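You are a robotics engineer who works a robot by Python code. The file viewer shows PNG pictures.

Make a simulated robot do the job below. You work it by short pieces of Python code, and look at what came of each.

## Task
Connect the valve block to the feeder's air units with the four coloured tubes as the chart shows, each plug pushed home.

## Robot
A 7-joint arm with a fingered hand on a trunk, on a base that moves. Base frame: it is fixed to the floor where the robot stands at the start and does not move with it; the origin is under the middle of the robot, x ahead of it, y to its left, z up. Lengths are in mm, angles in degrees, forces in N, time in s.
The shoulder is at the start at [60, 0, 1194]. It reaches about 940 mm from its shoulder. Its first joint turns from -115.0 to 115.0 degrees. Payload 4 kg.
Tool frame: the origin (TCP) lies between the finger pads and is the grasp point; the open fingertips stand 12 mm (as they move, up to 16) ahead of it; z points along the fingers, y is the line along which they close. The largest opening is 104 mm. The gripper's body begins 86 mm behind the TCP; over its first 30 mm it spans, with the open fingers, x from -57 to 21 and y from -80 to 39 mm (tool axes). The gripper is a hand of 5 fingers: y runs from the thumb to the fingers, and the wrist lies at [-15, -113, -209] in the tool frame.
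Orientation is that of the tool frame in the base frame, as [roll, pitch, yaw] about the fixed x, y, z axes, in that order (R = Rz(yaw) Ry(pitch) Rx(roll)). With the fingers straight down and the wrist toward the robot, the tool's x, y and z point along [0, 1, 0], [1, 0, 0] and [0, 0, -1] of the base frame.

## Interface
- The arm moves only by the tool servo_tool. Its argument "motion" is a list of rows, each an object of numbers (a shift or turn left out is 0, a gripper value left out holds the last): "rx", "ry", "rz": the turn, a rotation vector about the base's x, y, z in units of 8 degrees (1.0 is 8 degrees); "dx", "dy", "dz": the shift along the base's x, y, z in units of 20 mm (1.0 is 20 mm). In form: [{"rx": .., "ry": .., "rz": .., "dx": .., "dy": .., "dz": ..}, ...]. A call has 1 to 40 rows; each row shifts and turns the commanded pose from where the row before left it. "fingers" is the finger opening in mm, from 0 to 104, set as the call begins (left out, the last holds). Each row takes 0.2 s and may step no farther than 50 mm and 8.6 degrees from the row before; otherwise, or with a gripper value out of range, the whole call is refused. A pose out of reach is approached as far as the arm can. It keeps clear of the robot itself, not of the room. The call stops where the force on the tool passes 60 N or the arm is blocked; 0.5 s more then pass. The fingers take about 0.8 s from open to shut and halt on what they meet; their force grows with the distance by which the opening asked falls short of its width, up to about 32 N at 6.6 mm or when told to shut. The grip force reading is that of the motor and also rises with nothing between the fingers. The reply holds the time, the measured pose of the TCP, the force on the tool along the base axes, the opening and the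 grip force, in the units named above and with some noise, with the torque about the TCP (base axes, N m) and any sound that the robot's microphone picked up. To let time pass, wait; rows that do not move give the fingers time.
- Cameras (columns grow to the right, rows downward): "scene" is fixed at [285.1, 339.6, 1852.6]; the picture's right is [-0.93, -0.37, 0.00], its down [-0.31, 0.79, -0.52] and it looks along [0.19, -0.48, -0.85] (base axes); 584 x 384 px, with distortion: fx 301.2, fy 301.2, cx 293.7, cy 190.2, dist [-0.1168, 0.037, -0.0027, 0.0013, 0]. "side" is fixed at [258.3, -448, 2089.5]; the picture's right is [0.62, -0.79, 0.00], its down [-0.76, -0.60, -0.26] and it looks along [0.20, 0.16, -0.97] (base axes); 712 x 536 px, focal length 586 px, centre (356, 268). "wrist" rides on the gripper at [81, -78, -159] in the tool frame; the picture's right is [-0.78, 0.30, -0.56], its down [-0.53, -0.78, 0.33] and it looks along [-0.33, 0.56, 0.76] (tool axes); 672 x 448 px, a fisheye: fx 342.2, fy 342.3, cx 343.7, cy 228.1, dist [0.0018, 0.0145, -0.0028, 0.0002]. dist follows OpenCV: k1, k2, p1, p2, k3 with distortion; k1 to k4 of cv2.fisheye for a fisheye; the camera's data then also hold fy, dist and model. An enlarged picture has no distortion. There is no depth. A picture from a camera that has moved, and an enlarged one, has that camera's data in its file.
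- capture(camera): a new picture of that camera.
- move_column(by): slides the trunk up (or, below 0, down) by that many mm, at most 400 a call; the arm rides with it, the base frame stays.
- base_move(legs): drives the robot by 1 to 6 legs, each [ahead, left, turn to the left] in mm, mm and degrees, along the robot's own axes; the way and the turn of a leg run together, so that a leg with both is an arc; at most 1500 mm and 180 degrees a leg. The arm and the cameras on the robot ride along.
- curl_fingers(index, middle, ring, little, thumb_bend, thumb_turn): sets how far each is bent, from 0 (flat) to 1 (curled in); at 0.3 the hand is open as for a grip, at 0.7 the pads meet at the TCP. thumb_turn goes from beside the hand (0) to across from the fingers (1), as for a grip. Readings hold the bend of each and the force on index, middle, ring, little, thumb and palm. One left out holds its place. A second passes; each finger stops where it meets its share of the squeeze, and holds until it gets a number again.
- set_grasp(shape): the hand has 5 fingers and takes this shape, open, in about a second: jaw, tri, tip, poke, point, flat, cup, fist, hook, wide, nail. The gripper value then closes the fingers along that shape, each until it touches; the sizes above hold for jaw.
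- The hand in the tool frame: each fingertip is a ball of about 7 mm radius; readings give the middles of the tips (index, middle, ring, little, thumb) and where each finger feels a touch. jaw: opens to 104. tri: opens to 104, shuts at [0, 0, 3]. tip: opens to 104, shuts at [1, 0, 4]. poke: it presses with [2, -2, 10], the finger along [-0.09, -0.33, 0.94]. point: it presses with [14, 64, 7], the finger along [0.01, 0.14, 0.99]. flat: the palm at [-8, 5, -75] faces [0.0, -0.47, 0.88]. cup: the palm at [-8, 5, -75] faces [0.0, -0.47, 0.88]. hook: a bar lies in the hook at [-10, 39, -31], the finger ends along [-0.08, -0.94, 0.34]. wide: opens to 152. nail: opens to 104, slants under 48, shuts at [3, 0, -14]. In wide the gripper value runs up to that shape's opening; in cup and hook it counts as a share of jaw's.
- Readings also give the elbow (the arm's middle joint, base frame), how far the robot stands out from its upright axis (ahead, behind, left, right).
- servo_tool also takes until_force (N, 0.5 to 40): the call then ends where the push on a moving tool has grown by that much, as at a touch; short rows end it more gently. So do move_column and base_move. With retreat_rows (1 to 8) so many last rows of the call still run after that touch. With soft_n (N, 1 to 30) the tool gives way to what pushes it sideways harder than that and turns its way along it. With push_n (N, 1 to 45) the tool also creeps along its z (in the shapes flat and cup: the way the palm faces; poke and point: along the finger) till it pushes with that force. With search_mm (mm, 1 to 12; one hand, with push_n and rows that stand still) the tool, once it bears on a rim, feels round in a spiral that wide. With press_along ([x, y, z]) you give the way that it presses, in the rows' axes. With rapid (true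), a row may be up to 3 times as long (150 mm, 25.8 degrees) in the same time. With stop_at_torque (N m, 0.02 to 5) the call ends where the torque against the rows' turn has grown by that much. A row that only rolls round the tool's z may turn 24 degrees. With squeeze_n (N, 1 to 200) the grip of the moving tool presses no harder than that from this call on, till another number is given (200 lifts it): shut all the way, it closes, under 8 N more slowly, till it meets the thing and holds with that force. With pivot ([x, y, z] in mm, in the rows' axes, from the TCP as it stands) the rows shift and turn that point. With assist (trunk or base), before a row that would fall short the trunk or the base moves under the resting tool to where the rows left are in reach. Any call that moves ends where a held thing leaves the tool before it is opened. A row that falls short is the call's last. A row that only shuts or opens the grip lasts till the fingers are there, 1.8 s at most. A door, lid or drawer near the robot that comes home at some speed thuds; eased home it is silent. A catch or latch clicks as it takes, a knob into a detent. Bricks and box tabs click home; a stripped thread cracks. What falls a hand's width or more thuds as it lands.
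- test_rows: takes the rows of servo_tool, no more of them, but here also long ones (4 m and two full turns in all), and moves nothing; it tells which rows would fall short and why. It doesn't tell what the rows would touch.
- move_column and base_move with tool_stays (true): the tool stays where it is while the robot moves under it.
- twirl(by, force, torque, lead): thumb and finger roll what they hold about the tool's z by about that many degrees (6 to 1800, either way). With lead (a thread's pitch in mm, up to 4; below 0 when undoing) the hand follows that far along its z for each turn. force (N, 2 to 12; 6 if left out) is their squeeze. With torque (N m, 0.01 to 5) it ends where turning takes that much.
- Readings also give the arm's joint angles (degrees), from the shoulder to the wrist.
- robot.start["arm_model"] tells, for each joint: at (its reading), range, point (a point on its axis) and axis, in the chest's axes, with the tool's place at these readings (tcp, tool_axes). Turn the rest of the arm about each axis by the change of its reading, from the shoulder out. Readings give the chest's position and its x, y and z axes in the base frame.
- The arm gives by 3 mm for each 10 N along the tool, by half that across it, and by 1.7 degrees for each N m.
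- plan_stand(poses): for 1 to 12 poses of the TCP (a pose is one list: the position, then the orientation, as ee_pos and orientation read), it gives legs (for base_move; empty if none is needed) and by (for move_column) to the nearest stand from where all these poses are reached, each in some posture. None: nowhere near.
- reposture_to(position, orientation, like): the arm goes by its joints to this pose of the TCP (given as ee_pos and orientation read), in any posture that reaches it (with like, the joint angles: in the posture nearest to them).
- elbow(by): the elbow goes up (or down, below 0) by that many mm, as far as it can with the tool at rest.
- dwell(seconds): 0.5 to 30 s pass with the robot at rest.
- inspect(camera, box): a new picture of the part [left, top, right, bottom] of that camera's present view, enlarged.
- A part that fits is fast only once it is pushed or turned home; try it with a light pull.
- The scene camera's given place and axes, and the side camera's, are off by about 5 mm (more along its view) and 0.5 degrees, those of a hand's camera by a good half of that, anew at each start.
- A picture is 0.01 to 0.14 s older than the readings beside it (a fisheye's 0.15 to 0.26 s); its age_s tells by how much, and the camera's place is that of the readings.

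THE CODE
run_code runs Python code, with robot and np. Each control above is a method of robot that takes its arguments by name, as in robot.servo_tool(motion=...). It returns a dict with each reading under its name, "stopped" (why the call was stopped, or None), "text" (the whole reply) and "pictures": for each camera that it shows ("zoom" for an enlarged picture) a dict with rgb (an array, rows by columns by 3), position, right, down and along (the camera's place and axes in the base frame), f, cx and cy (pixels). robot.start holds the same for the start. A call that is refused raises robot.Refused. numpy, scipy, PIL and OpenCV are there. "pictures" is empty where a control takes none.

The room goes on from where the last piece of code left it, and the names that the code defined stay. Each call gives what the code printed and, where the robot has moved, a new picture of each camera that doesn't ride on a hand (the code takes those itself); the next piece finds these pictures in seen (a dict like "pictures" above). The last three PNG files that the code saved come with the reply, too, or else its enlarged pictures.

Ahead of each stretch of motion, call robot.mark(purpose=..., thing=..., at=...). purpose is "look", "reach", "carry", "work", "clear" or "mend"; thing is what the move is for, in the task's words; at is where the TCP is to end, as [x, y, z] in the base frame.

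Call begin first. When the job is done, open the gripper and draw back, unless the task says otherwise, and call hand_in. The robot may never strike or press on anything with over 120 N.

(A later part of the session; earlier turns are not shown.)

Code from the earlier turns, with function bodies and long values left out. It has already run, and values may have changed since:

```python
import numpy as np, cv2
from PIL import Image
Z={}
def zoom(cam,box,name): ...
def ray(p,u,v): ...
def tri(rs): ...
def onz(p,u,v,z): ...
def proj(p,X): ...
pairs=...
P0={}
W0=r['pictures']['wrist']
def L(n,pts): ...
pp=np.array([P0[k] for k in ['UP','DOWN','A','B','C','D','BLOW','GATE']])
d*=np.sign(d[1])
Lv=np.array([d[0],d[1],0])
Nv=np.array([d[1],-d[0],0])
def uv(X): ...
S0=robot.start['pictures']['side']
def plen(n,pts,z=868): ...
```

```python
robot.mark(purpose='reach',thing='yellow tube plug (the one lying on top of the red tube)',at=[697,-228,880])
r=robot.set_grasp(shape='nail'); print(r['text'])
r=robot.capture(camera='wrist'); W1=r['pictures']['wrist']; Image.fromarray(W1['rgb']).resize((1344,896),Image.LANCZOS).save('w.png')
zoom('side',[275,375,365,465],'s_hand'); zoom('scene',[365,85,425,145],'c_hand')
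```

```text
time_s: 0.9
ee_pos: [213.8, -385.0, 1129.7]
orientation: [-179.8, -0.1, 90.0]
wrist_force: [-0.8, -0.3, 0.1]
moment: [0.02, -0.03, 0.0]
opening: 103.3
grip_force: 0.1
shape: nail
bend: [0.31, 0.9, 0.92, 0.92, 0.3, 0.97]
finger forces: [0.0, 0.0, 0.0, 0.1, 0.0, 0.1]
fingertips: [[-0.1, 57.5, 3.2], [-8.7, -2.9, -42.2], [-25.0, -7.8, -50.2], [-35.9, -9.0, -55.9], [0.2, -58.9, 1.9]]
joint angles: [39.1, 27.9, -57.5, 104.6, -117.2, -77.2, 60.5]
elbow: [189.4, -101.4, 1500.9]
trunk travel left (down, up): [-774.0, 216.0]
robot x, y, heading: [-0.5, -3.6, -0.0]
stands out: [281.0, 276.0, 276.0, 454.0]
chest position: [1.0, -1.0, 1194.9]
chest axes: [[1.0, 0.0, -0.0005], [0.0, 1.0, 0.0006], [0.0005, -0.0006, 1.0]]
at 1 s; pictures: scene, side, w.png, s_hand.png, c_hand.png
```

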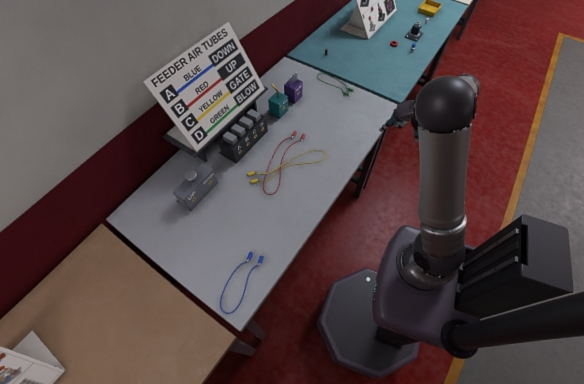

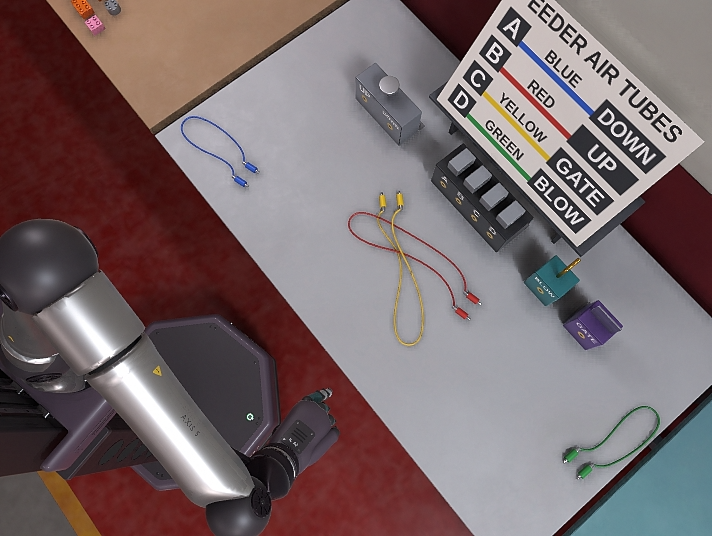

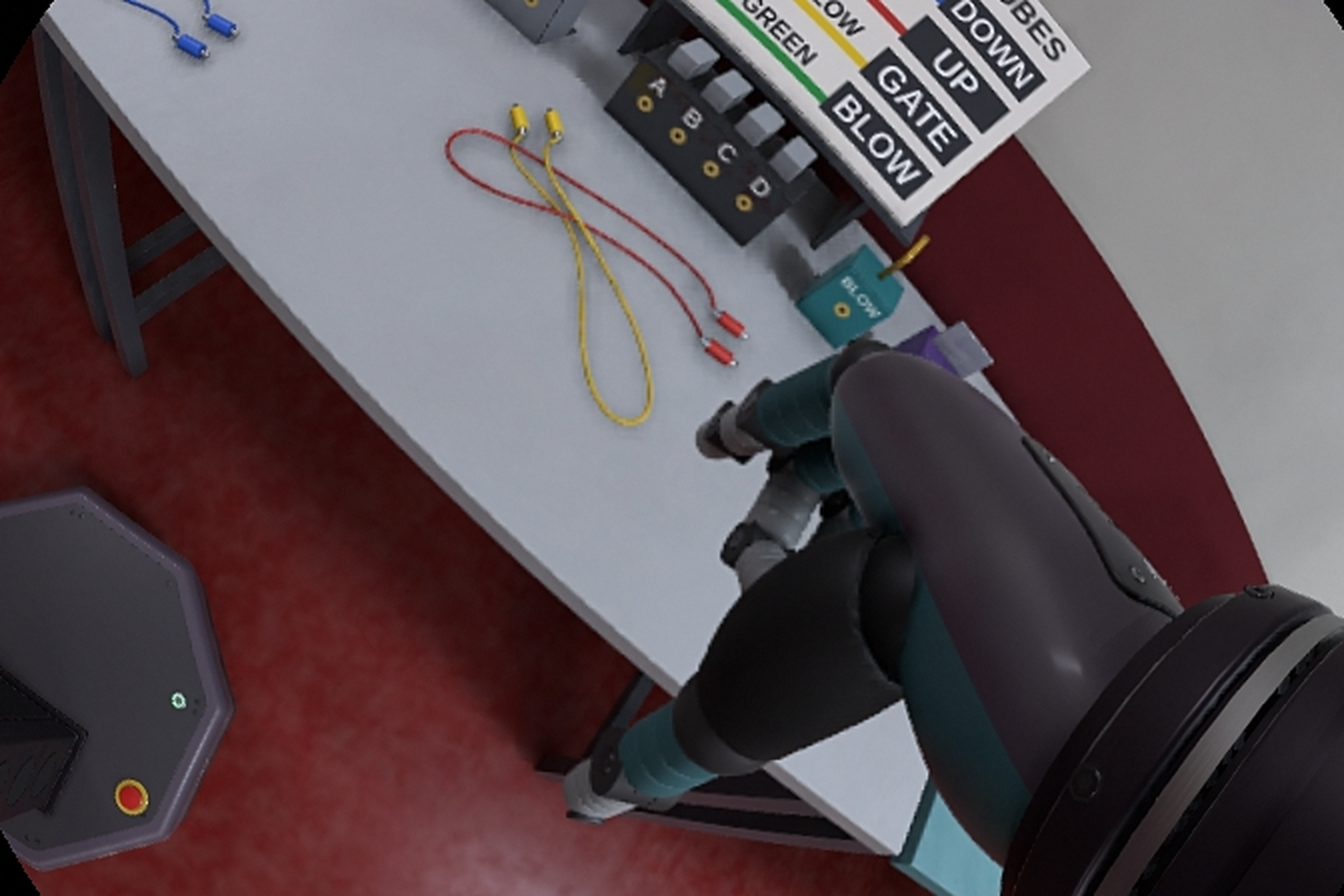

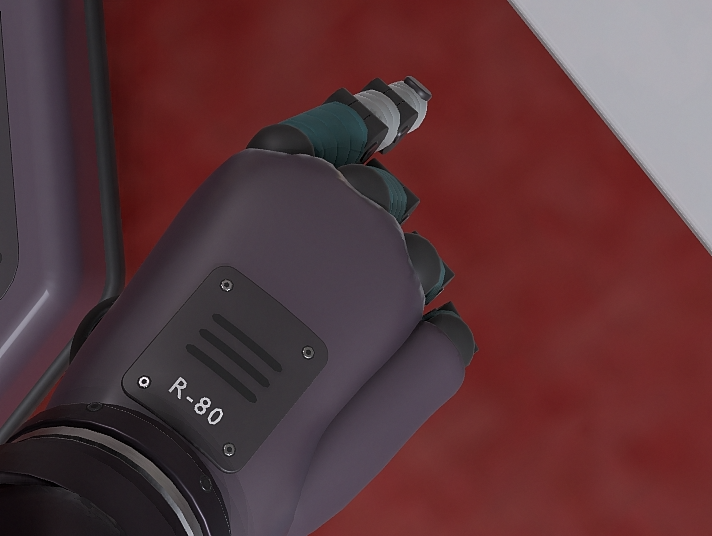

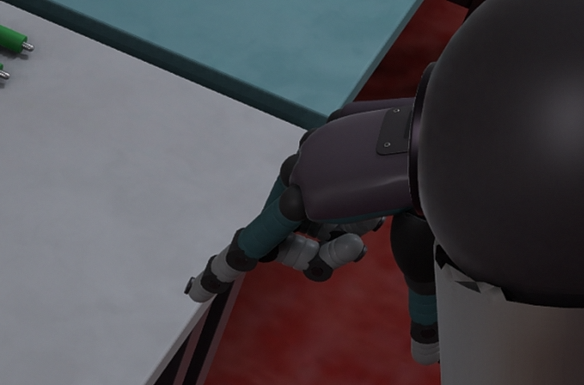

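```python
from scipy.spatial.transform import Rotation as Rot
from scipy.optimize import least_squares
AM=robot.start['arm_model']; Q0=np.array(AM['at']); RNG=np.array(AM['range']); PT=np.array(AM['point']); AX=np.array(AM['axis']); AX/=np.linalg.norm(AX,axis=1)[:,None]
T0=np.array(AM['tcp']); R0=np.array(AM['tool_axes']).T
def fk(q):
    R=np.eye(3);t=np.zeros(3);pts=[];axs=[]
    for i in range(7):
        pts.append(R@PT[i]+t);axs.append(R@AX[i])
        Ri=Rot.from_rotvec(AX[i]*np.radians(q[i]-Q0[i])).as_matrix()
        t=R@(PT[i]-Ri@PT[i])+t;R=R@Ri
    return R@T0+t,R@R0,np.array(pts),np.array(axs)
def ik(p,R,q,it=60,pull=0.02):
    q=np.array(q,float);mid=RNG.mean(1);half=(RNG[:,1]-RNG[:,0])/2
    for k in range(it):
        pp_,RR,pts,axs=fk(q)
        e=np.r_[(p-pp_)/300,Rot.from_matrix(R@RR.T).as_rotvec()]
        J=np.vstack([np.cross(axs,pp_-pts).T/300,axs.T])
        Ji=J.T@np.linalg.inv(J@J.T+1e-4*np.eye(6))
        g=-((q-mid)/half)**3*pull*(k<it-8)*3
        dq=Ji@e+(np.eye(7)-Ji@J)@g
        dq*=min(1,0.3/max(abs(dq).max(),1e-9))
        q=np.clip(q+np.degrees(dq),RNG[:,0],RNG[:,1])
    pp_,RR,pts,axs=fk(q)
    return q,np.linalg.norm(p-pp_),np.degrees(np.linalg.norm(Rot.from_matrix(R@RR.T).as_rotvec())),pts
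UP_=np.array([0,0,1.])
def toolR(psi,th,roll=0):
    p=np.array([np.cos(np.radians(psi)),np.sin(np.radians(psi)),0]);t=np.radians(th)
    x=np.cos(t)*p+np.sin(t)*UP_;z=np.sin(t)*p-np.cos(t)*UP_
    return Rot.from_rotvec(p*np.radians(roll)).as_matrix()@np.c_[x,np.cross(z,x),z]
def rpy(R): return Rot.from_matrix(R).as_euler('xyz',degrees=True)
def Rof(o): return Rot.from_euler('xyz',o,degrees=True).as_matrix()
def W(u,v,z): return Nv*u+Lv*v+UP_*z
PSI=np.degrees(np.arctan2(Nv[1],Nv[0]))
TH=14
tg={'y2':(W(727,-71,860),43),'GATE':(W(792,-534,897),PSI),'y1':(W(695,-49,860),43),'C':(W(792,-211,897),PSI),'r1':(W(704,-333,860),-90),'UP':(W(792,155,897),PSI),'r2':(W(665,-342,860),-90),'B':(W(792,-161,897),PSI),
'b1':(W(517,203,860),-83),'DOWN':(W(792,67,897),PSI),'b2':(W(479,192,860),-83),'A':(W(792,-111,897),PSI),'g1':(W(644,-698,860),163),'BLOW':(W(792,-415,897),PSI),'g2':(W(644,-737,860),163),'D':(W(792,-260,897),PSI)}
def evalstand(bu,bv,hd,cz,keys,q=None):
    Rb=Rot.from_euler('z',hd,degrees=True).as_matrix();c=W(bu,bv,cz)
    q=Q0.copy() if q is None else q; p0,Rr,_,_=fk(q); p0=Rb@p0+c; psi0=np.degrees(np.arctan2((Rb@Rr)[1,0],(Rb@Rr)[0,0]))
    for k in keys:
        p,psi=tg[k]
        for s in np.linspace(0,1,7)[1:]:
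            q,e,a,pts=ik(Rb.T@(p0+(p-p0)*s-c),Rb.T@toolR(psi0+(psi-psi0)*s,TH),q,it=25)
        print(k,q.round(0),round(e,1),round(a,1),'reach',round(np.linalg.norm(pts[5]-pts[1])),'elbow',uv(Rb@pts[3]+c).round(0))
        p0,psi0=p,psi
    return q
q=evalstand(110,-200,PSI,1195,['y2','GATE','y1','C','r1','UP','r2','B','b1','DOWN','b2','A','g1','BLOW','g2','D'])
```

```text
y2 [-43.  65. -32.  96.   7.  -4.  67.] 0.0 0.0 reach 469 elbow [ 403.   16. 1341.]
GATE [ -0.  79. -48.  59.  22.  30.  73.] 0.0 0.0 reach 608 elbow [ 513. -197. 1261.]
y1 [-48.  64. -33. 100.  25.  -5.  53.] 0.0 0.0 reach 448 elbow [ 380.   35. 1348.]
C [-42.  86. -66.  69.  37.  48.  92.] 0.0 0.0 reach 575 elbow [ 428.   35. 1222.]
r1 [-16.  92. -63.  45.  40.  94. 151.] 0.0 0.0 reach 647 elbow [ 505. -102. 1180.]
UP [-23. 108. -60.   2.  24. 115. 145.] 287.5 41.0 reach 700 elbow [ 475.  -67. 1089.]
r2 [-21.  90. -62.  59.  39.  87. 146.] 0.0 0.0 reach 610 elbow [ 496.  -73. 1198.]
B [-45.  84. -62.  66.  30.  51. 101.] 0.0 0.0 reach 586 elbow [ 417.   45. 1231.]
b1 [-65.  98. -76.  32.  80. 115. 172.] 17.7 26.4 reach 674 elbow [ 316.  115. 1147.]
DOWN [-47.  94. -69.  26.  33.  83. 123.] 0.0 0.0 reach 682 elbow [ 409.   55. 1172.]
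b2 [-75.  98. -79.  47.  82. 115. 172.] 13.4 20.0 reach 643 elbow [ 261.  135. 1144.]
A [-48.  88. -67.  62.  35.  58. 103.] 0.0 0.0 reach 601 elbow [ 401.   63. 1210.]
g1 [  21.  119.   64.    2.  -46.  115. -166.] 430.2 62.3 reach 700 elbow [ 457. -309. 1028.]
BLOW [-18.  80. -56.  69.  31.  33.  78.] 0.0 0.0 reach 575 elbow [ 497.  -92. 1256.]
g2 [  28.  125.   50.    2.  -34.  115. -162.] 471.4 54.2 reach 700 elbow [ 422. -333.  993.]
D [-40.  90. -73.  71.  51.  48.  81.] 0.0 0.0 reach 569 elbow [ 438.   25. 1193.]
at 1 s; pictures: none, as the robot has not moved
```

```python
import itertools,time
def margin(bu,bv,hd,cz,k):
    Rb=Rot.from_euler('z',hd,degrees=True).as_matrix();c=W(bu,bv,cz)
    p,psi=tg[k]; pl=Rb.T@(p-c); R=Rb.T@toolR(psi,TH)
    w=pl+R@np.array([-15,-113,-209.]); az=np.degrees(np.arctan2(w[1],w[0]-60))
    rel=psi-hd-az
    best=None
    for q in ([[-az-10,60,-20,90,10,20,np.clip(75-rel,-160,160)]] if rel<50 else [[-az-10,50,-20,90,-10,-30,np.clip(75-rel,-160,160)]]):
        q,e,a,pts=ik(pl,R,q,it=30)
        m=min((q-RNG[:,0]).min(),(RNG[:,1]-q).min())-e-a*3
        if best is None or m>best[0]: best=(m,q)
    return best
t=time.time()
for name,keys,bvs in [('Y',['y2','GATE','y1','C'],[-250,-150,-50]),('YR',['y2','GATE','y1','C','r1','r2','B','UP'],[-150,-100,-50,0]),('RB',['r1','UP','r2','B','b1','DOWN','b2','A'],[0,100,200,300]),('G',['g1','BLOW','g2','D'],[-400,-500,-600])]:
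    res=[]
    for bu,bv,hd,cz in itertools.product([100,150],bvs,[PSI],[1195,1120]):
        ms=[margin(bu,bv,hd,cz,k)[0] for k in keys]; res.append((round(min(ms)),bu,bv,round(hd),cz,[round(m) for m in ms]))
    res.sort(reverse=True); print(name); [print('  ',x) for x in res[:5]]
print(time.time()-t)
```

```text
Y
   (56, 100, -250, -12, 1195, [62, 60, 56, 61])
   (54, 100, -250, -12, 1120, [59, 62, 54, 61])
   (49, 150, -250, -12, 1195, [52, 73, 49, 61])
   (47, 100, -150, -12, 1195, [56, 47, 50, 67])
   (47, 100, -150, -12, 1120, [52, 50, 47, 69])
YR
   (30, 150, 0, -12, 1120, [41, 33, 34, 70, 30, 33, 68, 54])
   (27, 150, 0, -12, 1195, [45, 29, 38, 72, 27, 30, 70, 51])
   (27, 150, -50, -12, 1120, [40, 47, 34, 68, 27, 30, 67, 48])
   (24, 150, -50, -12, 1195, [44, 44, 38, 70, 24, 27, 70, 48])
   (24, 150, -100, -12, 1120, [40, 57, 35, 67, 24, 27, 68, 40])
RB
   (6, 150, 100, -12, 1195, [6, 60, 32, 75, 6, 68, 7, 72])
   (5, 150, 100, -12, 1120, [20, 62, 32, 73, 5, 69, 6, 70])
   (0, 150, 0, -12, 1195, [27, 51, 30, 70, 0, 59, 1, 70])
   (0, 150, 0, -12, 1120, [30, 54, 33, 68, 0, 61, 1, 67])
   (0, 100, 0, -12, 1120, [16, 48, 27, 69, 0, 58, 1, 70])
G
   (35, 150, -500, -12, 1195, [40, 57, 35, 45])
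   (31, 150, -500, -12, 1120, [36, 60, 31, 43])
   (27, 100, -500, -12, 1195, [33, 57, 27, 28])
   (24, 100, -500, -12, 1120, [30, 56, 24, 32])
   (19, 150, -600, -12, 1120, [47, 50, 43, 19])
10.966493844985962
at 1 s; pictures: none, as the robot has not moved
```

```python
from scipy.interpolate import PchipInterpolator
ST={'r':None}
def keep(r):
    ST['r']=r; return r
def show(r):
    print({k:r.get(k) for k in ['stopped','time_s','ee_pos','orientation','wrist_force','moment','opening','grip_force','finger forces','joint angles']}, 'uv',uv(np.array(r['ee_pos'])))
    print('   tips',r['fingertips'][0],r['fingertips'][4])
    ex=[l for l in r['text'].split('\n') if l.split(':')[0] not in ('time_s','ee_pos','orientation','wrist_force','moment','opening','grip_force','shape','bend','finger forces','fingertips','joint angles','elbow','trunk travel left (down, up)','robot x, y, heading','stands out','chest position','chest axes')]
    if ex: print('   ',ex)
def pose():
    r=ST['r']; return np.array(r['ee_pos'],float),Rof(r['orientation'])
def rows_for(wps,start=None,vmax=40,wmax=7.5,ease=2,nmin=1):
    p0,Rs=pose() if start is None else start
    Ps=[p0]+[np.array(w[0],float) for w in wps]; Rl=[Rs]+[w[1] for w in wps]
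    rv=[Rot.from_matrix(Rl[i+1]@Rl[i].T).as_rotvec() for i in range(len(wps))]
    c=np.r_[0,np.cumsum([max(np.linalg.norm(Ps[i+1]-Ps[i])/vmax,np.degrees(np.linalg.norm(rv[i]))/wmax,1e-3) for i in range(len(wps))])]
    f=PchipInterpolator(c,np.array(Ps))
    def Rat(s):
        i=min(np.searchsorted(c,s,side='right')-1,len(wps)-1); return Rot.from_rotvec(rv[i]*(s-c[i])/(c[i+1]-c[i])).as_matrix()@Rl[i]
    n=max(nmin,int(np.ceil(c[-1]+ease)))
    while True:
        w=np.array([min(1,(i+1)/(ease+1),(n-i)/(ease+1)) for i in range(n)]); s=np.r_[0,np.cumsum(w)]/w.sum()*c[-1]
        rows=[];ok=True
        for i in range(n):
            d=f(s[i+1])-f(s[i]); a=np.degrees(Rot.from_matrix(Rat(s[i+1])@Rat(s[i]).T).as_rotvec())
            if np.linalg.norm(d)>49 or np.linalg.norm(a)>8.5: ok=False
            rows.append(dict(dx=float(d[0]/20),dy=float(d[1]/20),dz=float(d[2]/20),rx=float(a[0]/8),ry=float(a[1]/8),rz=float(a[2]/8)))
        if ok: return rows
        n+=1
def go(wps,start=None,vmax=40,wmax=7.5,ease=2,nmin=1,**kw):
    rows=rows_for(wps,start,vmax,wmax,ease,nmin)
    r=keep(robot.servo_tool(motion=rows,**kw)); show(r); return r
def drive(bu,bv,hd,**kw):
    x,y,h=ST['r']['robot x, y, heading']; d=W(bu,bv,0)[:2]-np.array([x,y]); ph=hd-h
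    a=np.radians(h+ph/2); loc=np.array([[np.cos(a),np.sin(a)],[-np.sin(a),np.cos(a)]])@d
    r=keep(robot.base_move(legs=[[float(loc[0]),float(loc[1]),float(ph)]],**kw)); show(r); print(r['robot x, y, heading'],r['chest position']); return r
WP=[]
def wcap(name=None,scale=2):
    r=keep(robot.capture(camera='wrist')) ; p=r['pictures']['wrist']; p['ee']=(np.array(r['ee_pos']),Rof(r['orientation'])); p['tips']=np.array(r['fingertips']); WP.append(p)
    if name: Image.fromarray(p['rgb']).resize((672*scale,448*scale),Image.LANCZOS).save(name+'.png')
    return p
np.set_printoptions(precision=2,suppress=True)
for i in range(3):
    p=wcap(); e,Re=p['ee']; print(e, Re.T@(p['position']-e), np.round(Re.T@p['along'],4)*100,np.array(p['position']),np.array(p['along'])*100)
# enlarged hand-camera views from the start pose, for calibration
zoom('wrist',[230,0,470,200],'w0_a'); 
r=drive(140,-60,PSI)
```

```text
Traceback (most recent call last):
  File "code12", line 45, in <module>
    p=wcap(); e,Re=p['ee']; print(e, Re.T@(p['position']-e), np.round(Re.T@p['along'],4)*100,np.array(p['position']),np.array(p['along'])*100)
  File "code12", line 40, in wcap
    r=keep(robot.capture(camera='wrist')) ; p=r['pictures']['wrist']; p['ee']=(np.array(r['ee_pos']),Rof(r['orientation'])); p['tips']=np.array(r['fingertips']); WP.append(p)
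                                                                                        ~^^^^^^^^^^
KeyError: 'ee_pos'
at 1 s; pictures: none, as the robot has not moved
```

```python
print(ST['r'].keys(), ST['r']['text'])
ST['r']=dict(robot.start); ST['r'].update({'ee_pos':[213.8,-385.0,1129.7],'orientation':[-179.8,-0.1,90.0],'fingertips':[[-0.1,57.5,3.2],[-8.7,-2.9,-42.2],[-25.0,-7.8,-50.2],[-35.9,-9.0,-55.9],[0.2,-58.9,1.9]]})
def wcap(name=None,scale=2):
    p=robot.capture(camera='wrist')['pictures']['wrist']; r=ST['r']; p['ee']=pose(); p['tips']=np.array(r['fingertips']); WP.append(p)
    if name: Image.fromarray(p['rgb']).resize((672*scale,448*scale),Image.LANCZOS).save(name+'.png')
    return p
def zoom(cam,box,name):
    r=robot.inspect(camera=cam, box=[int(round(b)) for b in box]); p=r['pictures']['zoom']; Z[name]=p; p['cam']=cam; p['ee']=pose(); p['tips']=np.array(ST['r']['fingertips'])
    Image.fromarray(p['rgb']).save(name+'.png'); return p
for p in [robot.start['pictures']['wrist'],W0,W1,wcap(),wcap()]:
    print(np.array(p['position']),np.array(p['along'])*100,np.array(p['right'])*100)
zoom('wrist',[235,0,415,120],'w0_a'); zoom('wrist',[330,100,480,200],'w0_b'); zoom('wrist',[60,0,150,60],'w0_c')
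print({k:v for k,v in Z['w0_a'].items() if k not in('rgb','tips')})
```

```text
dict_keys(['stopped', 'text', 'taken', 'pictures']) taken
[ 135.3 -306.3 1289.5] [ 55.62 -33.49 -76.05] [ 29.56 -77.56  55.77]
[ 135.3 -306.3 1289.5] [ 55.62 -33.49 -76.05] [ 29.56 -77.56  55.77]
[ 135.6 -306.  1289.1] [ 55.58 -33.47 -76.1 ] [ 29.57 -77.6   55.72]
[ 135.6 -306.  1289.1] [ 55.58 -33.47 -76.1 ] [ 29.57 -77.6   55.72]
[ 135.6 -306.  1289.1] [ 55.58 -33.47 -76.1 ] [ 29.57 -77.6   55.72]
{'position': array([ 135.6, -306. , 1289.1]), 'right': array([ 0.3 , -0.78,  0.56]), 'down': array([-0.78, -0.53, -0.33]), 'along': array([ 0.56, -0.33, -0.76]), 'f': 1054.1, 'cx': 409.6, 'cy': 937.9, 'age_s': 0.192, 'cam': 'wrist', 'ee': (array([ 213.8, -385. , 1129.7]), array([[ 0.,  1., -0.],
       [ 1.,  0.,  0.],
       [ 0., -0., -1.]]))}
at 1 s; pictures: w0_a.png, w0_b.png, w0_c.png
```

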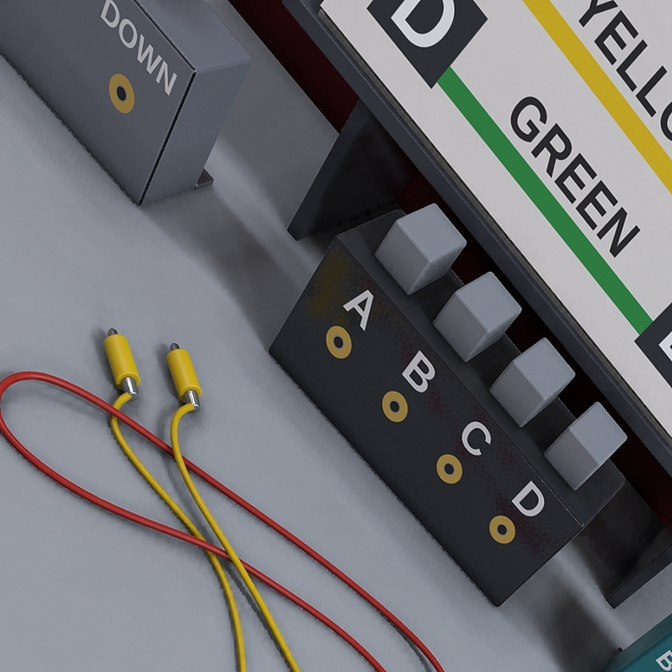

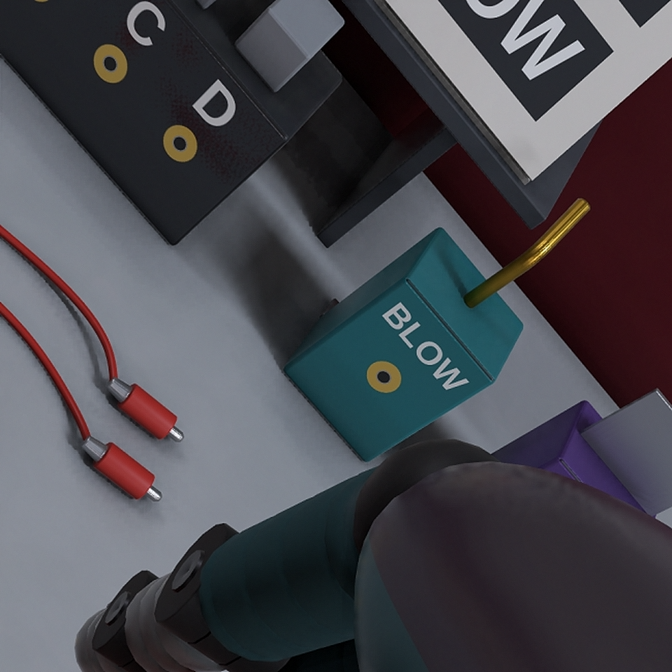

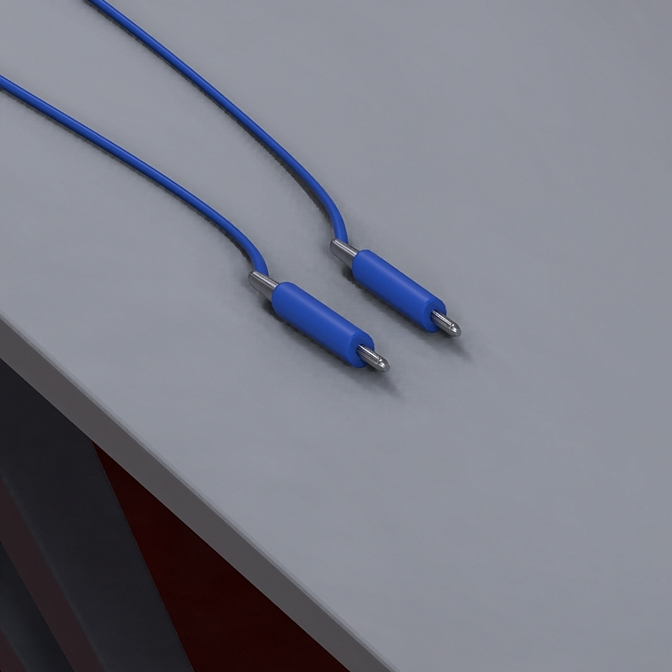

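```python
def ring(p,u,v,rad=None,dbg=False):
    im=p['rgb'].astype(float); H,Wd=im.shape[:2]
    s=(im[...,0]+im[...,1])/2-im[...,2]+0.5*np.minimum(0,im[...,0]-im[...,1]*1.0)-1.5*np.maximum(0,im[...,0]-1.6*im[...,1])
    s=cv2.GaussianBlur(s,(0,0),0.7)
    rad=int(rad or 30); x0,x1,y0,y1=int(max(0,u-rad)),int(min(Wd,u+rad)),int(max(0,v-rad)),int(min(H,v+rad))
    if x1-x0<8 or y1-y0<8: return None
    sub=s[y0:y1,x0:x1]; K=4; sub=cv2.resize(sub,None,fx=K,fy=K,interpolation=cv2.INTER_CUBIC)
    hi=np.percentile(sub,98.5); lo=np.percentile(sub,30)
    if hi-lo<20: return None
    m=(sub>(hi+lo)/2).astype(np.uint8)
    cs,_=cv2.findContours(m,cv2.RETR_EXTERNAL,cv2.CHAIN_APPROX_NONE)
    best=None
    for c in cs:
        if len(c)<40: continue
        (cx,cy),(a,b),ang=cv2.fitEllipse(c); ar=cv2.contourArea(c)/(np.pi*a*b/4+1e-9)
        q=(c[:,0,:]-[cx,cy])@np.array([[np.cos(np.radians(ang)),-np.sin(np.radians(ang))],[np.sin(np.radians(ang)),np.cos(np.radians(ang))]])
        err=np.std(np.hypot(q[:,0]/(a/2),q[:,1]/(b/2)))
        X=(x0+(cx+.5)/K-.5,y0+(cy+.5)/K-.5); dd=np.hypot(X[0]-u,X[1]-v)
        if dbg: print(X,a/K,b/K,ar,err)
        if err<0.045 and 0.93<ar<1.07 and (best is None or dd<best[0]): best=(dd,X,a/K,b/K)
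    return None if best is None else (best[1][0],best[1][1],best[2],best[3])
PORTS=['UP','DOWN','A','B','C','D','BLOW','GATE']
for n in Z:
    Z[n].setdefault('cam','side' if n.startswith('s_') else 'scene' if n.startswith('c_') else 'wrist')
OBS=[]
def addobs(p,k,u,v,sig=0.7): OBS.append(dict(p={a:b for a,b in p.items() if a!='rgb'},k=k,uv=np.array([u,v],float),sig=sig))
for k,v in pairs.items():
    for n,u,w in v:
        if k in PORTS:
            e=ring(Z[n],u,w); 
            if e: addobs(Z[n],k,e[0],e[1]); print(k,n,np.round(e,1), 'dia',round(max(e[2:])*(P0[k]-Z[n]['position'])@Z[n]['along']/Z[n]['f'],1))
        elif k not in('knob','shelf_L','shelf_R'): addobs(Z[n],k,u,w,2.0)
for n,k,u,w in [('w0_a','DOWN',121,93),('w0_a','A',338,342),('w0_a','B',394,406),('w0_a','C',449,468),('w0_b','D',179,143),('w0_b','BLOW',383,376)]:
    e=ring(Z[n],u,w); print(k,n,e, proj(Z[n],P0[k])); addobs(Z[n],k,e[0],e[1])
for n,k,u,w in [('w0_a','y1tip',110,329),('w0_a','y2tip',172,344),('w0_b','r1tip',183,438),('w0_b','r2tip',160,498),('w0_c','b1tip',459,333),('w0_c','b2tip',387,368),('w0_c','b1rear',334,246),('w0_c','b2rear',252,277),('w0_b','nozzle',585,204),('w0_a','blk_botL',269,352),('w0_b','blk_botR',173,245),('w0_b','blow_botL',284,370),('w0_b','blow_botR',365,462),('w0_a','ud_botR',140,204),('w0_b','chart_BR',528,181)]:
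    addobs(Z[n],k,u,w,2.5)
r=drive(140,-60,PSI)
```

```text
UP s_updown [197.1 261.4  12.   35.9] dia 18.1
UP c_updown [203.3 286.4  15.2  28.3] dia 18.0
DOWN s_updown [310.9 385.5  12.4  35.9] dia 17.9
DOWN c_updown [298.1 190.   14.4  26.8] dia 17.7
A s_block [191.  220.2  13.4  36.2] dia 17.6
A c_block [181.  302.4  13.2  25.2] dia 17.6
B s_block [259.4 294.7  13.7  36.4] dia 17.5
B c_block [225.4 257.3  12.7  24.9] dia 17.7
C s_block [328.8 370.4  13.8  36.9] dia 17.6
C c_block [268.4 213.7  12.4  24.6] dia 17.8
D s_block [399.3 447.3  13.9  37.4] dia 17.7
D c_block [309.9 171.6  11.9  24.4] dia 17.9
BLOW s_units [200.9 224.7  14.6  39.7] dia 18.4
BLOW c_units [153.4 247.6  10.   21.6] dia 18.6
GATE s_units [383.8 424.1  14.4  41.6] dia 18.8
GATE c_units [230.5 169.3   9.   21. ] dia 18.8
DOWN w0_a (121.21135711669922, 92.95219230651855, 23.44334602355957, 40.05030059814453) [118.31  50.99]
A w0_a (338.32859802246094, 341.602481842041, 24.139480590820312, 33.31973648071289) [340.47 309.79]
B w0_a (394.4575729370117, 406.03186798095703, 24.248668670654297, 31.422393798828125) [397.35 376.67]
C w0_a (448.944372177124, 468.45605087280273, 24.422733306884766, 29.85780906677246) [453.26 440.62]
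D w0_b (179.80868530273438, 142.93371391296387, 32.2355842590332, 37.673221588134766) [186.04 108.75]
BLOW w0_b (383.4635887145996, 376.4308967590332, 30.45765495300293, 35.42509078979492) [391.35 348.72]
{'stopped': None, 'time_s': 2.7, 'ee_pos': [251.3, -508.3, 1130.6], 'orientation': [-179.8, -0.1, 77.3], 'wrist_force': [0.0, 1.0, -1.1], 'moment': [-0.01, 0.02, -0.01], 'opening': 104.3, 'grip_force': 0.1, 'finger forces': [0.0, 0.0, 0.1, 0.0, 0.0, 0.0], 'joint angles': [39.2, 28.0, -57.5, 104.5, -117.2, -77.3, 60.6]} uv [ 355.09 -442.08 1130.6 ]
   tips [-0.2, 58.0, 2.0] [-0.7, -60.5, 2.5]
[127.5, -85.3, -12.5] [129.2, -84.8, 1194.4]
at 3 s; pictures: scene, side
```

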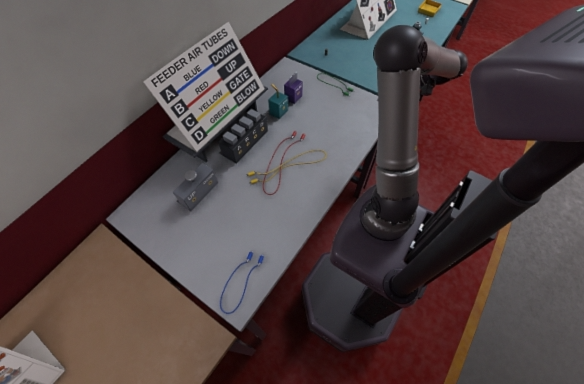

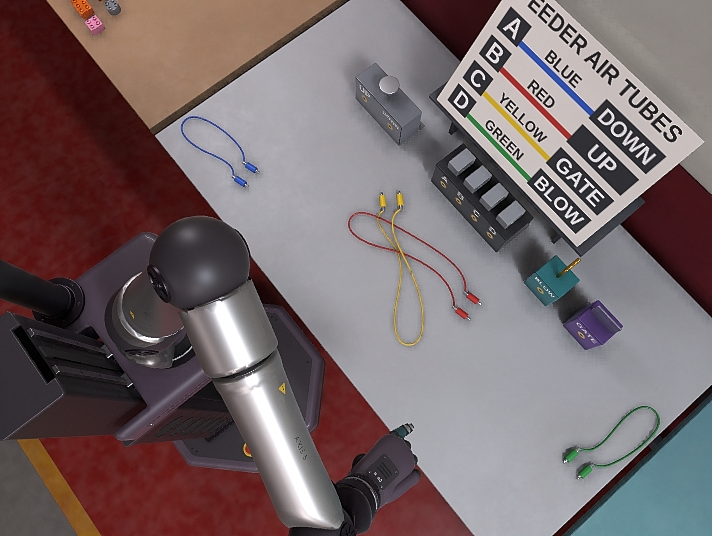

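```python
CAL={'side':np.zeros(6),'scene':np.zeros(6),'wrist':np.zeros(6)}
PW={k:v.copy() for k,v in P0.items()}
def cor(p,cal=None):
    c=CAL[p.get('cam','wrist')] if cal is None else cal
    R=np.c_[p['right'],p['down'],p['along']]; U_,_,Vt=np.linalg.svd(R); R=U_@Vt
    R2=R@Rot.from_rotvec(np.radians(c[3:])).as_matrix()
    q=dict(p); q['position']=np.array(p['position'])+R@c[:3]; q['right'],q['down'],q['along']=R2.T; return q
VIEW=[0]
def seeports(keys=PORTS,half=28,save=False):
    w=wcap(); out=[]; VIEW[0]+=1
    for k in keys:
        u,v=proj(cor(w),PW[k]); d=PW[k]-w['position']
        if not(12<u<660 and 12<v<436) or d@w['along']<0 or d@Nv/np.linalg.norm(d)<0.12: continue
        h=max(half,9*342/np.linalg.norm(d)*2.2)
        r=robot.inspect(camera='wrist',box=[int(max(0,u-h)),int(max(0,v-h)),int(min(672,u+h)),int(min(448,v+h))]); p=r['pictures']['zoom']; p['cam']='wrist'; p['ee']=pose(); p['view']=VIEW[0]
        uu,vv=proj(cor(p),PW[k]); dia=18*p['f']/(d@p['along'])
        e=ring(p,uu,vv,rad=dia*1.5)
        if e and 0.75<max(e[2:])/dia<1.6:
            addobs(p,k,e[0],e[1],sig=0.7); out.append((k,round((e[0]-uu)/dia*18,1),round((e[1]-vv)/dia*18,1)))
        else: out.append((k,None))
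    print('ports seen (residual mm):',out); return w
for o in OBS:
    if o['p']['cam']=='wrist': o['p']['view']=0
EXTRA=[]
def BA(verbose=True):
    keys=sorted({o['k'] for o in OBS}); ki={k:i for i,k in enumerate(keys)}
    views=sorted({o['p']['view'] for o in OBS if o['p']['cam']=='wrist'}); vi={v:i for i,v in enumerate(views)}
    cams=['side','scene','wrist']; nv=len(views)
    x0=np.r_[np.concatenate([CAL[c] for c in cams]),np.zeros(6*nv),np.concatenate([PW[k] for k in keys])]
    ci=np.array([cams.index(o['p']['cam']) for o in OBS]); vv=np.array([vi[o['p']['view']] if o['p']['cam']=='wrist' else nv for o in OBS]); kk=np.array([ki[o['k']] for o in OBS])
    Rm=[]
    for o in OBS:
        U_,_,Vt=np.linalg.svd(np.c_[o['p']['right'],o['p']['down'],o['p']['along']]); Rm.append(U_@Vt)
    Rm=np.array(Rm); Pm=np.array([o['p']['position'] for o in OBS]); 
    D=np.array([[(o['uv'][0]-o['p']['cx']+0.0)/o['p']['f'],(o['uv'][1]-o['p']['cy']+0.0)/o['p']['f'],1] for o in OBS]); D/=np.linalg.norm(D,axis=1)[:,None]
    SG=np.array([max(o['sig']/o['p']['f'],0.0003) for o in OBS])
    def res(x):
        c=x[:18].reshape(3,6); vw=np.vstack([x[18:18+6*nv].reshape(nv,6),np.zeros(6)]); X=x[18+6*nv:].reshape(-1,3)
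        cc=c[ci]+vw[vv]
        pos=Pm+np.einsum('nij,nj->ni',Rm,cc[:,:3]); RR=Rm@Rot.from_rotvec(np.radians(cc[:,3:])).as_matrix()
        d=np.einsum('nji,nj->ni',RR,X[kk]-pos); d/=np.linalg.norm(d,axis=1)[:,None]
        r=[((d-D)/SG[:,None]).ravel(),(c/np.array([[4,4,8,.4,.4,.4],[4,4,8,.4,.4,.4],[2.5,2.5,3.5,.25,.25,.25]])).ravel(),(vw[:-1]/np.array([.35,.35,.35,.07,.07,.07])).ravel()]
        pp=np.array([X[ki[k]] for k in PORTS]); r.append((pp[:,2]-pp[:,2].mean())/0.15)
        a=np.polyfit(pp@Lv,pp@Nv,1); r.append((pp@Nv-np.polyval(a,pp@Lv))/0.15)
        for f_ in EXTRA: r.append(np.atleast_1d(f_(c,X,ki)))
        return np.concatenate(r)
    s=least_squares(res,x0,loss='soft_l1',f_scale=2.0,x_scale='jac')
    c=s.x[:18].reshape(3,6); X=s.x[18+6*nv:].reshape(-1,3)
    for i,n in enumerate(cams): CAL[n]=c[i].copy()
    for k in keys: PW[k]=X[ki[k]].copy()
    sd=np.sqrt(np.diag(np.linalg.inv(s.jac.T@s.jac)))
    if verbose:
        print('cost',round(2*s.cost,1),'n',len(OBS)*2); 
        for i,n in enumerate(cams): print(n,c[i],'+-',sd[6*i:6*i+6])
        for k in PORTS: print(k,PW[k],uv(PW[k]),'+-',sd[18+6*nv+3*ki[k]:][:3])
        pp=np.array([PW[k] for k in PORTS]); print('heading',PSI-np.degrees(np.arctan(np.polyfit(pp@Lv,pp@Nv,1)[0])))
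    return s
s=BA(False); w=seeports(); s=BA()
Image.fromarray(w['rgb']).resize((1344,896),Image.LANCZOS).save('w.png')
for k in PW:
    if k not in PORTS: print(k,uv(PW[k]))
```

```text
ports seen (residual mm): [('B', np.float64(-0.5), np.float64(-1.0)), ('C', np.float64(-0.6), np.float64(-0.9)), ('D', np.float64(-0.7), np.float64(-0.9)), ('BLOW', np.float64(-1.0), np.float64(-0.8)), ('GATE', np.float64(-1.0), np.float64(-0.7))]
cost 15.5 n 212
side [ 1.1   2.08  5.2  -0.31  0.13  0.06] +- [3.32 3.39 4.66 0.18 0.18 0.19]
scene [-2.16  0.82 -1.04 -0.07 -0.06  0.03] +- [3.51 3.41 5.37 0.17 0.18 0.21]
wrist [ 0.96 -0.02 -0.56  0.27 -0.01 -0.09] +- [2.24 2.17 2.99 0.21 0.17 0.15]
UP [832.42 -26.5  893.8 ] [818.52 153.79 893.8 ] +- [5.09 3.61 4.57]
DOWN [ 812.66 -114.33  893.8 ] [818.18  63.77 893.8 ] +- [4.93 3.37 4.57]
A [ 773.07 -290.22  893.81] [ 817.49 -116.52  893.81] +- [4.67 3.14 4.57]
B [ 762.06 -339.17  893.81] [ 817.31 -166.69  893.81] +- [4.62 3.14 4.56]
C [ 751.07 -387.97  893.81] [ 817.11 -216.72  893.81] +- [4.57 3.16 4.56]
D [ 740.08 -436.8   893.82] [ 816.92 -266.77  893.82] +- [4.52 3.21 4.56]
BLOW [ 705.96 -588.34  893.8 ] [ 816.31 -422.1   893.8 ] +- [4.43 3.59 4.57]
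GATE [ 679.53 -705.76  893.8 ] [ 815.84 -542.46  893.8 ] +- [4.39 4.08 4.57]
heading -12.685392539380375
ud_botR [819.77  29.32 850.95]
ud_botL [819.94 187.01 850.31]
ud_topR [819.32  29.97 936.57]
ud_topL [820.91 187.13 935.4 ]
blk_botL [819.42 -83.26 849.83]
blk_botR [ 818.48 -300.75  850.59]
blk_topL [818.83 -82.96 937.45]
blk_topR [ 818.77 -300.26  936.88]
blow_botL [ 817.85 -388.7   850.62]
blow_botR [ 817.95 -456.34  849.51]
blow_topL [ 814.76 -388.37  944.16]
blow_topR [ 816.99 -456.95  937.26]
gate_botL [ 818.15 -509.05  850.13]
gate_botR [ 817.31 -576.65  851.5 ]
gate_topL [ 815.48 -507.42  943.92]
gate_topR [ 817.63 -577.04  936.54]
g1tip [ 621.5  -706.26  856.93]
g2tip [ 621.67 -745.98  855.73]
r1tip [ 712.23 -365.76  856.54]
r2tip [ 672.4  -374.73  855.67]
y1tip [712.65 -34.66 856.27]
y2tip [744.76 -56.76 856.04]
chart_BL [902.7   17.67 973.8 ]
chart_BR [ 902.   -401.6   975.07]
chart_TR [1053.46 -402.56 1233.43]
shelf_L [888.84  37.12 990.54]
shelf_R [ 889.81 -411.58  987.23]
b1tip [529.81 177.57 855.28]
b2tip [491.09 166.14 855.88]
b1rear [515.62 220.   857.33]
b2rear [476.9  208.37 857.77]
nozzle [ 875.82 -422.63  999.77]
gateplateL [ 847.38 -512.95  983.15]
gateplateR [ 847.67 -572.87  981.95]
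knob [840.86 110.85 992.55]
at 3 s; pictures: w.png
```

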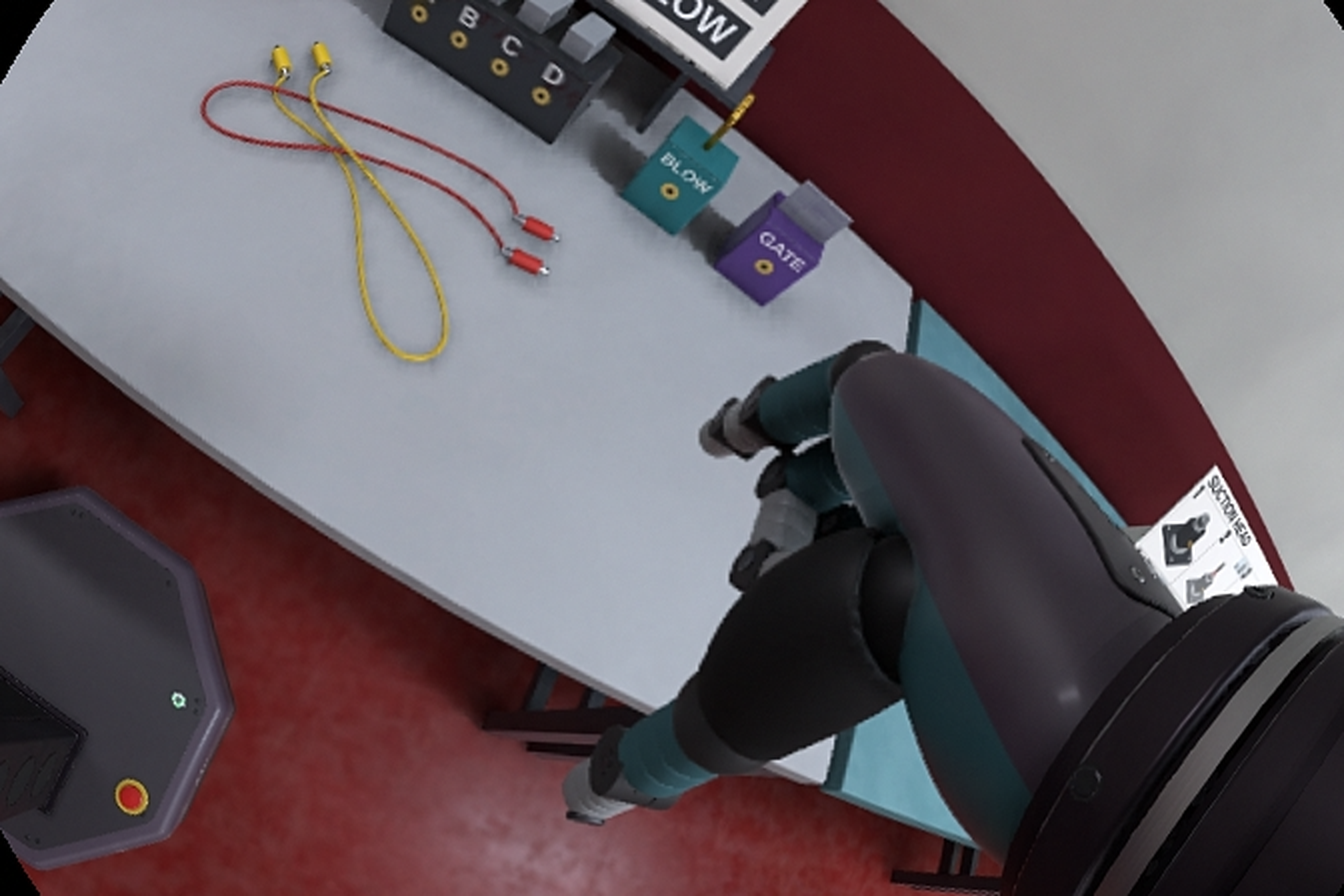

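```python
ZT=850
Ry2=toolR(43,TH); c=W(731,-77,ZT+7)
hover=c+UP_*62
rows=rows_for([(W(620,-180,1010),toolR(50,10)),(hover,Ry2)])
print(len(rows),robot.test_rows(motion=rows)['text'])
```

```text
17 every row is in reach
fingertips at the last pose, as now bent (base frame): [[736.0, -274.0, 918.0], [679.0, -243.0, 963.0], [664.0, -252.0, 967.0], [653.0, -260.0, 971.0], [656.0, -188.0, 917.0]]
at 3 s; pictures: scene, side
```

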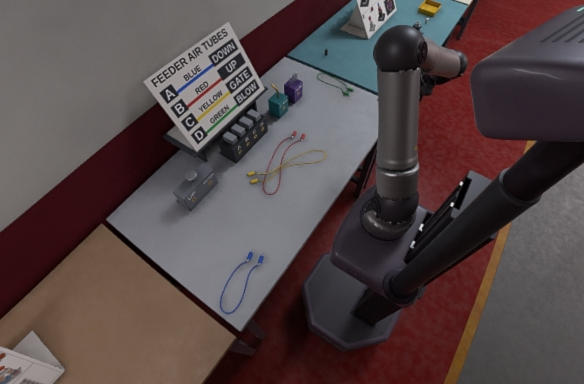

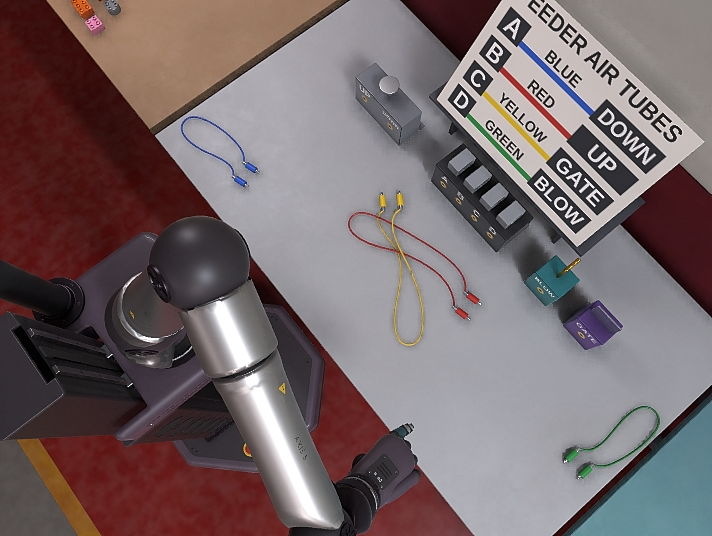

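```python
robot.mark(purpose='reach',thing='yellow tube, first plug',at=[float(x) for x in c])
r=keep(robot.servo_tool(motion=rows,fingers=26)); show(r); print(r['fingertips'],r['bend'])
w=seeports(); s=BA()
Image.fromarray(w['rgb']).resize((1344,896),Image.LANCZOS).save('w.png')
u,v=proj(cor(w),c); print(u,v)
zoom('wrist',[u-70,v-60,u+70,v+80],'w2_a')
zoom('scene',[215,140,305,200],'c_hand')
```

```text
{'stopped': None, 'time_s': 7.3, 'ee_pos': [696.6, -231.3, 917.8], 'orientation': [179.7, -14.0, 43.0], 'wrist_force': [0.1, -1.2, 0.3], 'moment': [-0.01, -0.03, 0.0], 'opening': 26.3, 'grip_force': 0.0, 'finger forces': [0.0, 0.0, 0.0, 0.0, 0.0, 0.0], 'joint angles': [-27.4, 53.0, -35.2, 109.9, -32.3, -16.7, 86.6]} uv [730.1 -75.5 917.8]
   tips [2.1, 20.5, -14.0] [3.0, -20.9, -15.3]
    ["joints allow a turn about the tool's z of: [170.0, -360.0]"]
[[2.1, 20.5, -14.0], [-8.4, -4.4, -46.9], [-25.5, -7.0, -54.7], [-36.6, -8.2, -62.0], [3.0, -20.9, -15.3]] [0.71, 0.93, 0.95, 0.96, 0.5, 1.0]
ports seen (residual mm): [('DOWN', np.float64(-4.0), np.float64(-2.4)), ('A', np.float64(-2.4), np.float64(-2.0)), ('B', None), ('C', None), ('D', None), ('BLOW', np.float64(-0.8), np.float64(-1.2)), ('GATE', np.float64(-0.3), np.float64(-0.9))]
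cost 17.8 n 220
side [ 1.31  2.32  3.78 -0.18  0.16  0.09] +- [3.3  3.28 3.18 0.15 0.15 0.13]
scene [-3.04  1.03 -3.69 -0.05 -0.15  0.12] +- [3.36 3.26 4.12 0.15 0.15 0.16]
wrist [ 2.19 -0.02  0.49  0.48 -0.06 -0.07] +- [2.05 1.84 2.73 0.11 0.08 0.11]
UP [835.72 -25.46 894.79] [821.51 155.52 894.79] +- [2.19 2.12 3.05]
DOWN [ 815.83 -113.4   894.79] [821.07  65.36 894.79] +- [2.02 1.92 3.05]
A [ 775.95 -289.62  894.8 ] [ 820.17 -115.31  894.8 ] +- [1.74 1.62 3.04]
B [ 764.87 -338.61  894.8 ] [ 819.92 -165.55  894.8 ] +- [1.69 1.55 3.05]
C [ 753.8  -387.52  894.79] [ 819.67 -215.69  894.79] +- [1.64 1.48 3.05]
D [ 742.73 -436.42  894.8 ] [ 819.42 -265.83  894.8 ] +- [1.6  1.42 3.05]
BLOW [ 708.42 -588.06  894.78] [ 818.64 -421.29  894.78] +- [1.52 1.29 3.04]
GATE [ 681.83 -705.45  894.8 ] [ 818.02 -541.66  894.8 ] +- [1.52 1.28 3.05]
heading -12.751374073556036
309.4348267718622 321.44625511351376
at 7 s; pictures: scene, side, w.png, w2_a.png, c_hand.png
```

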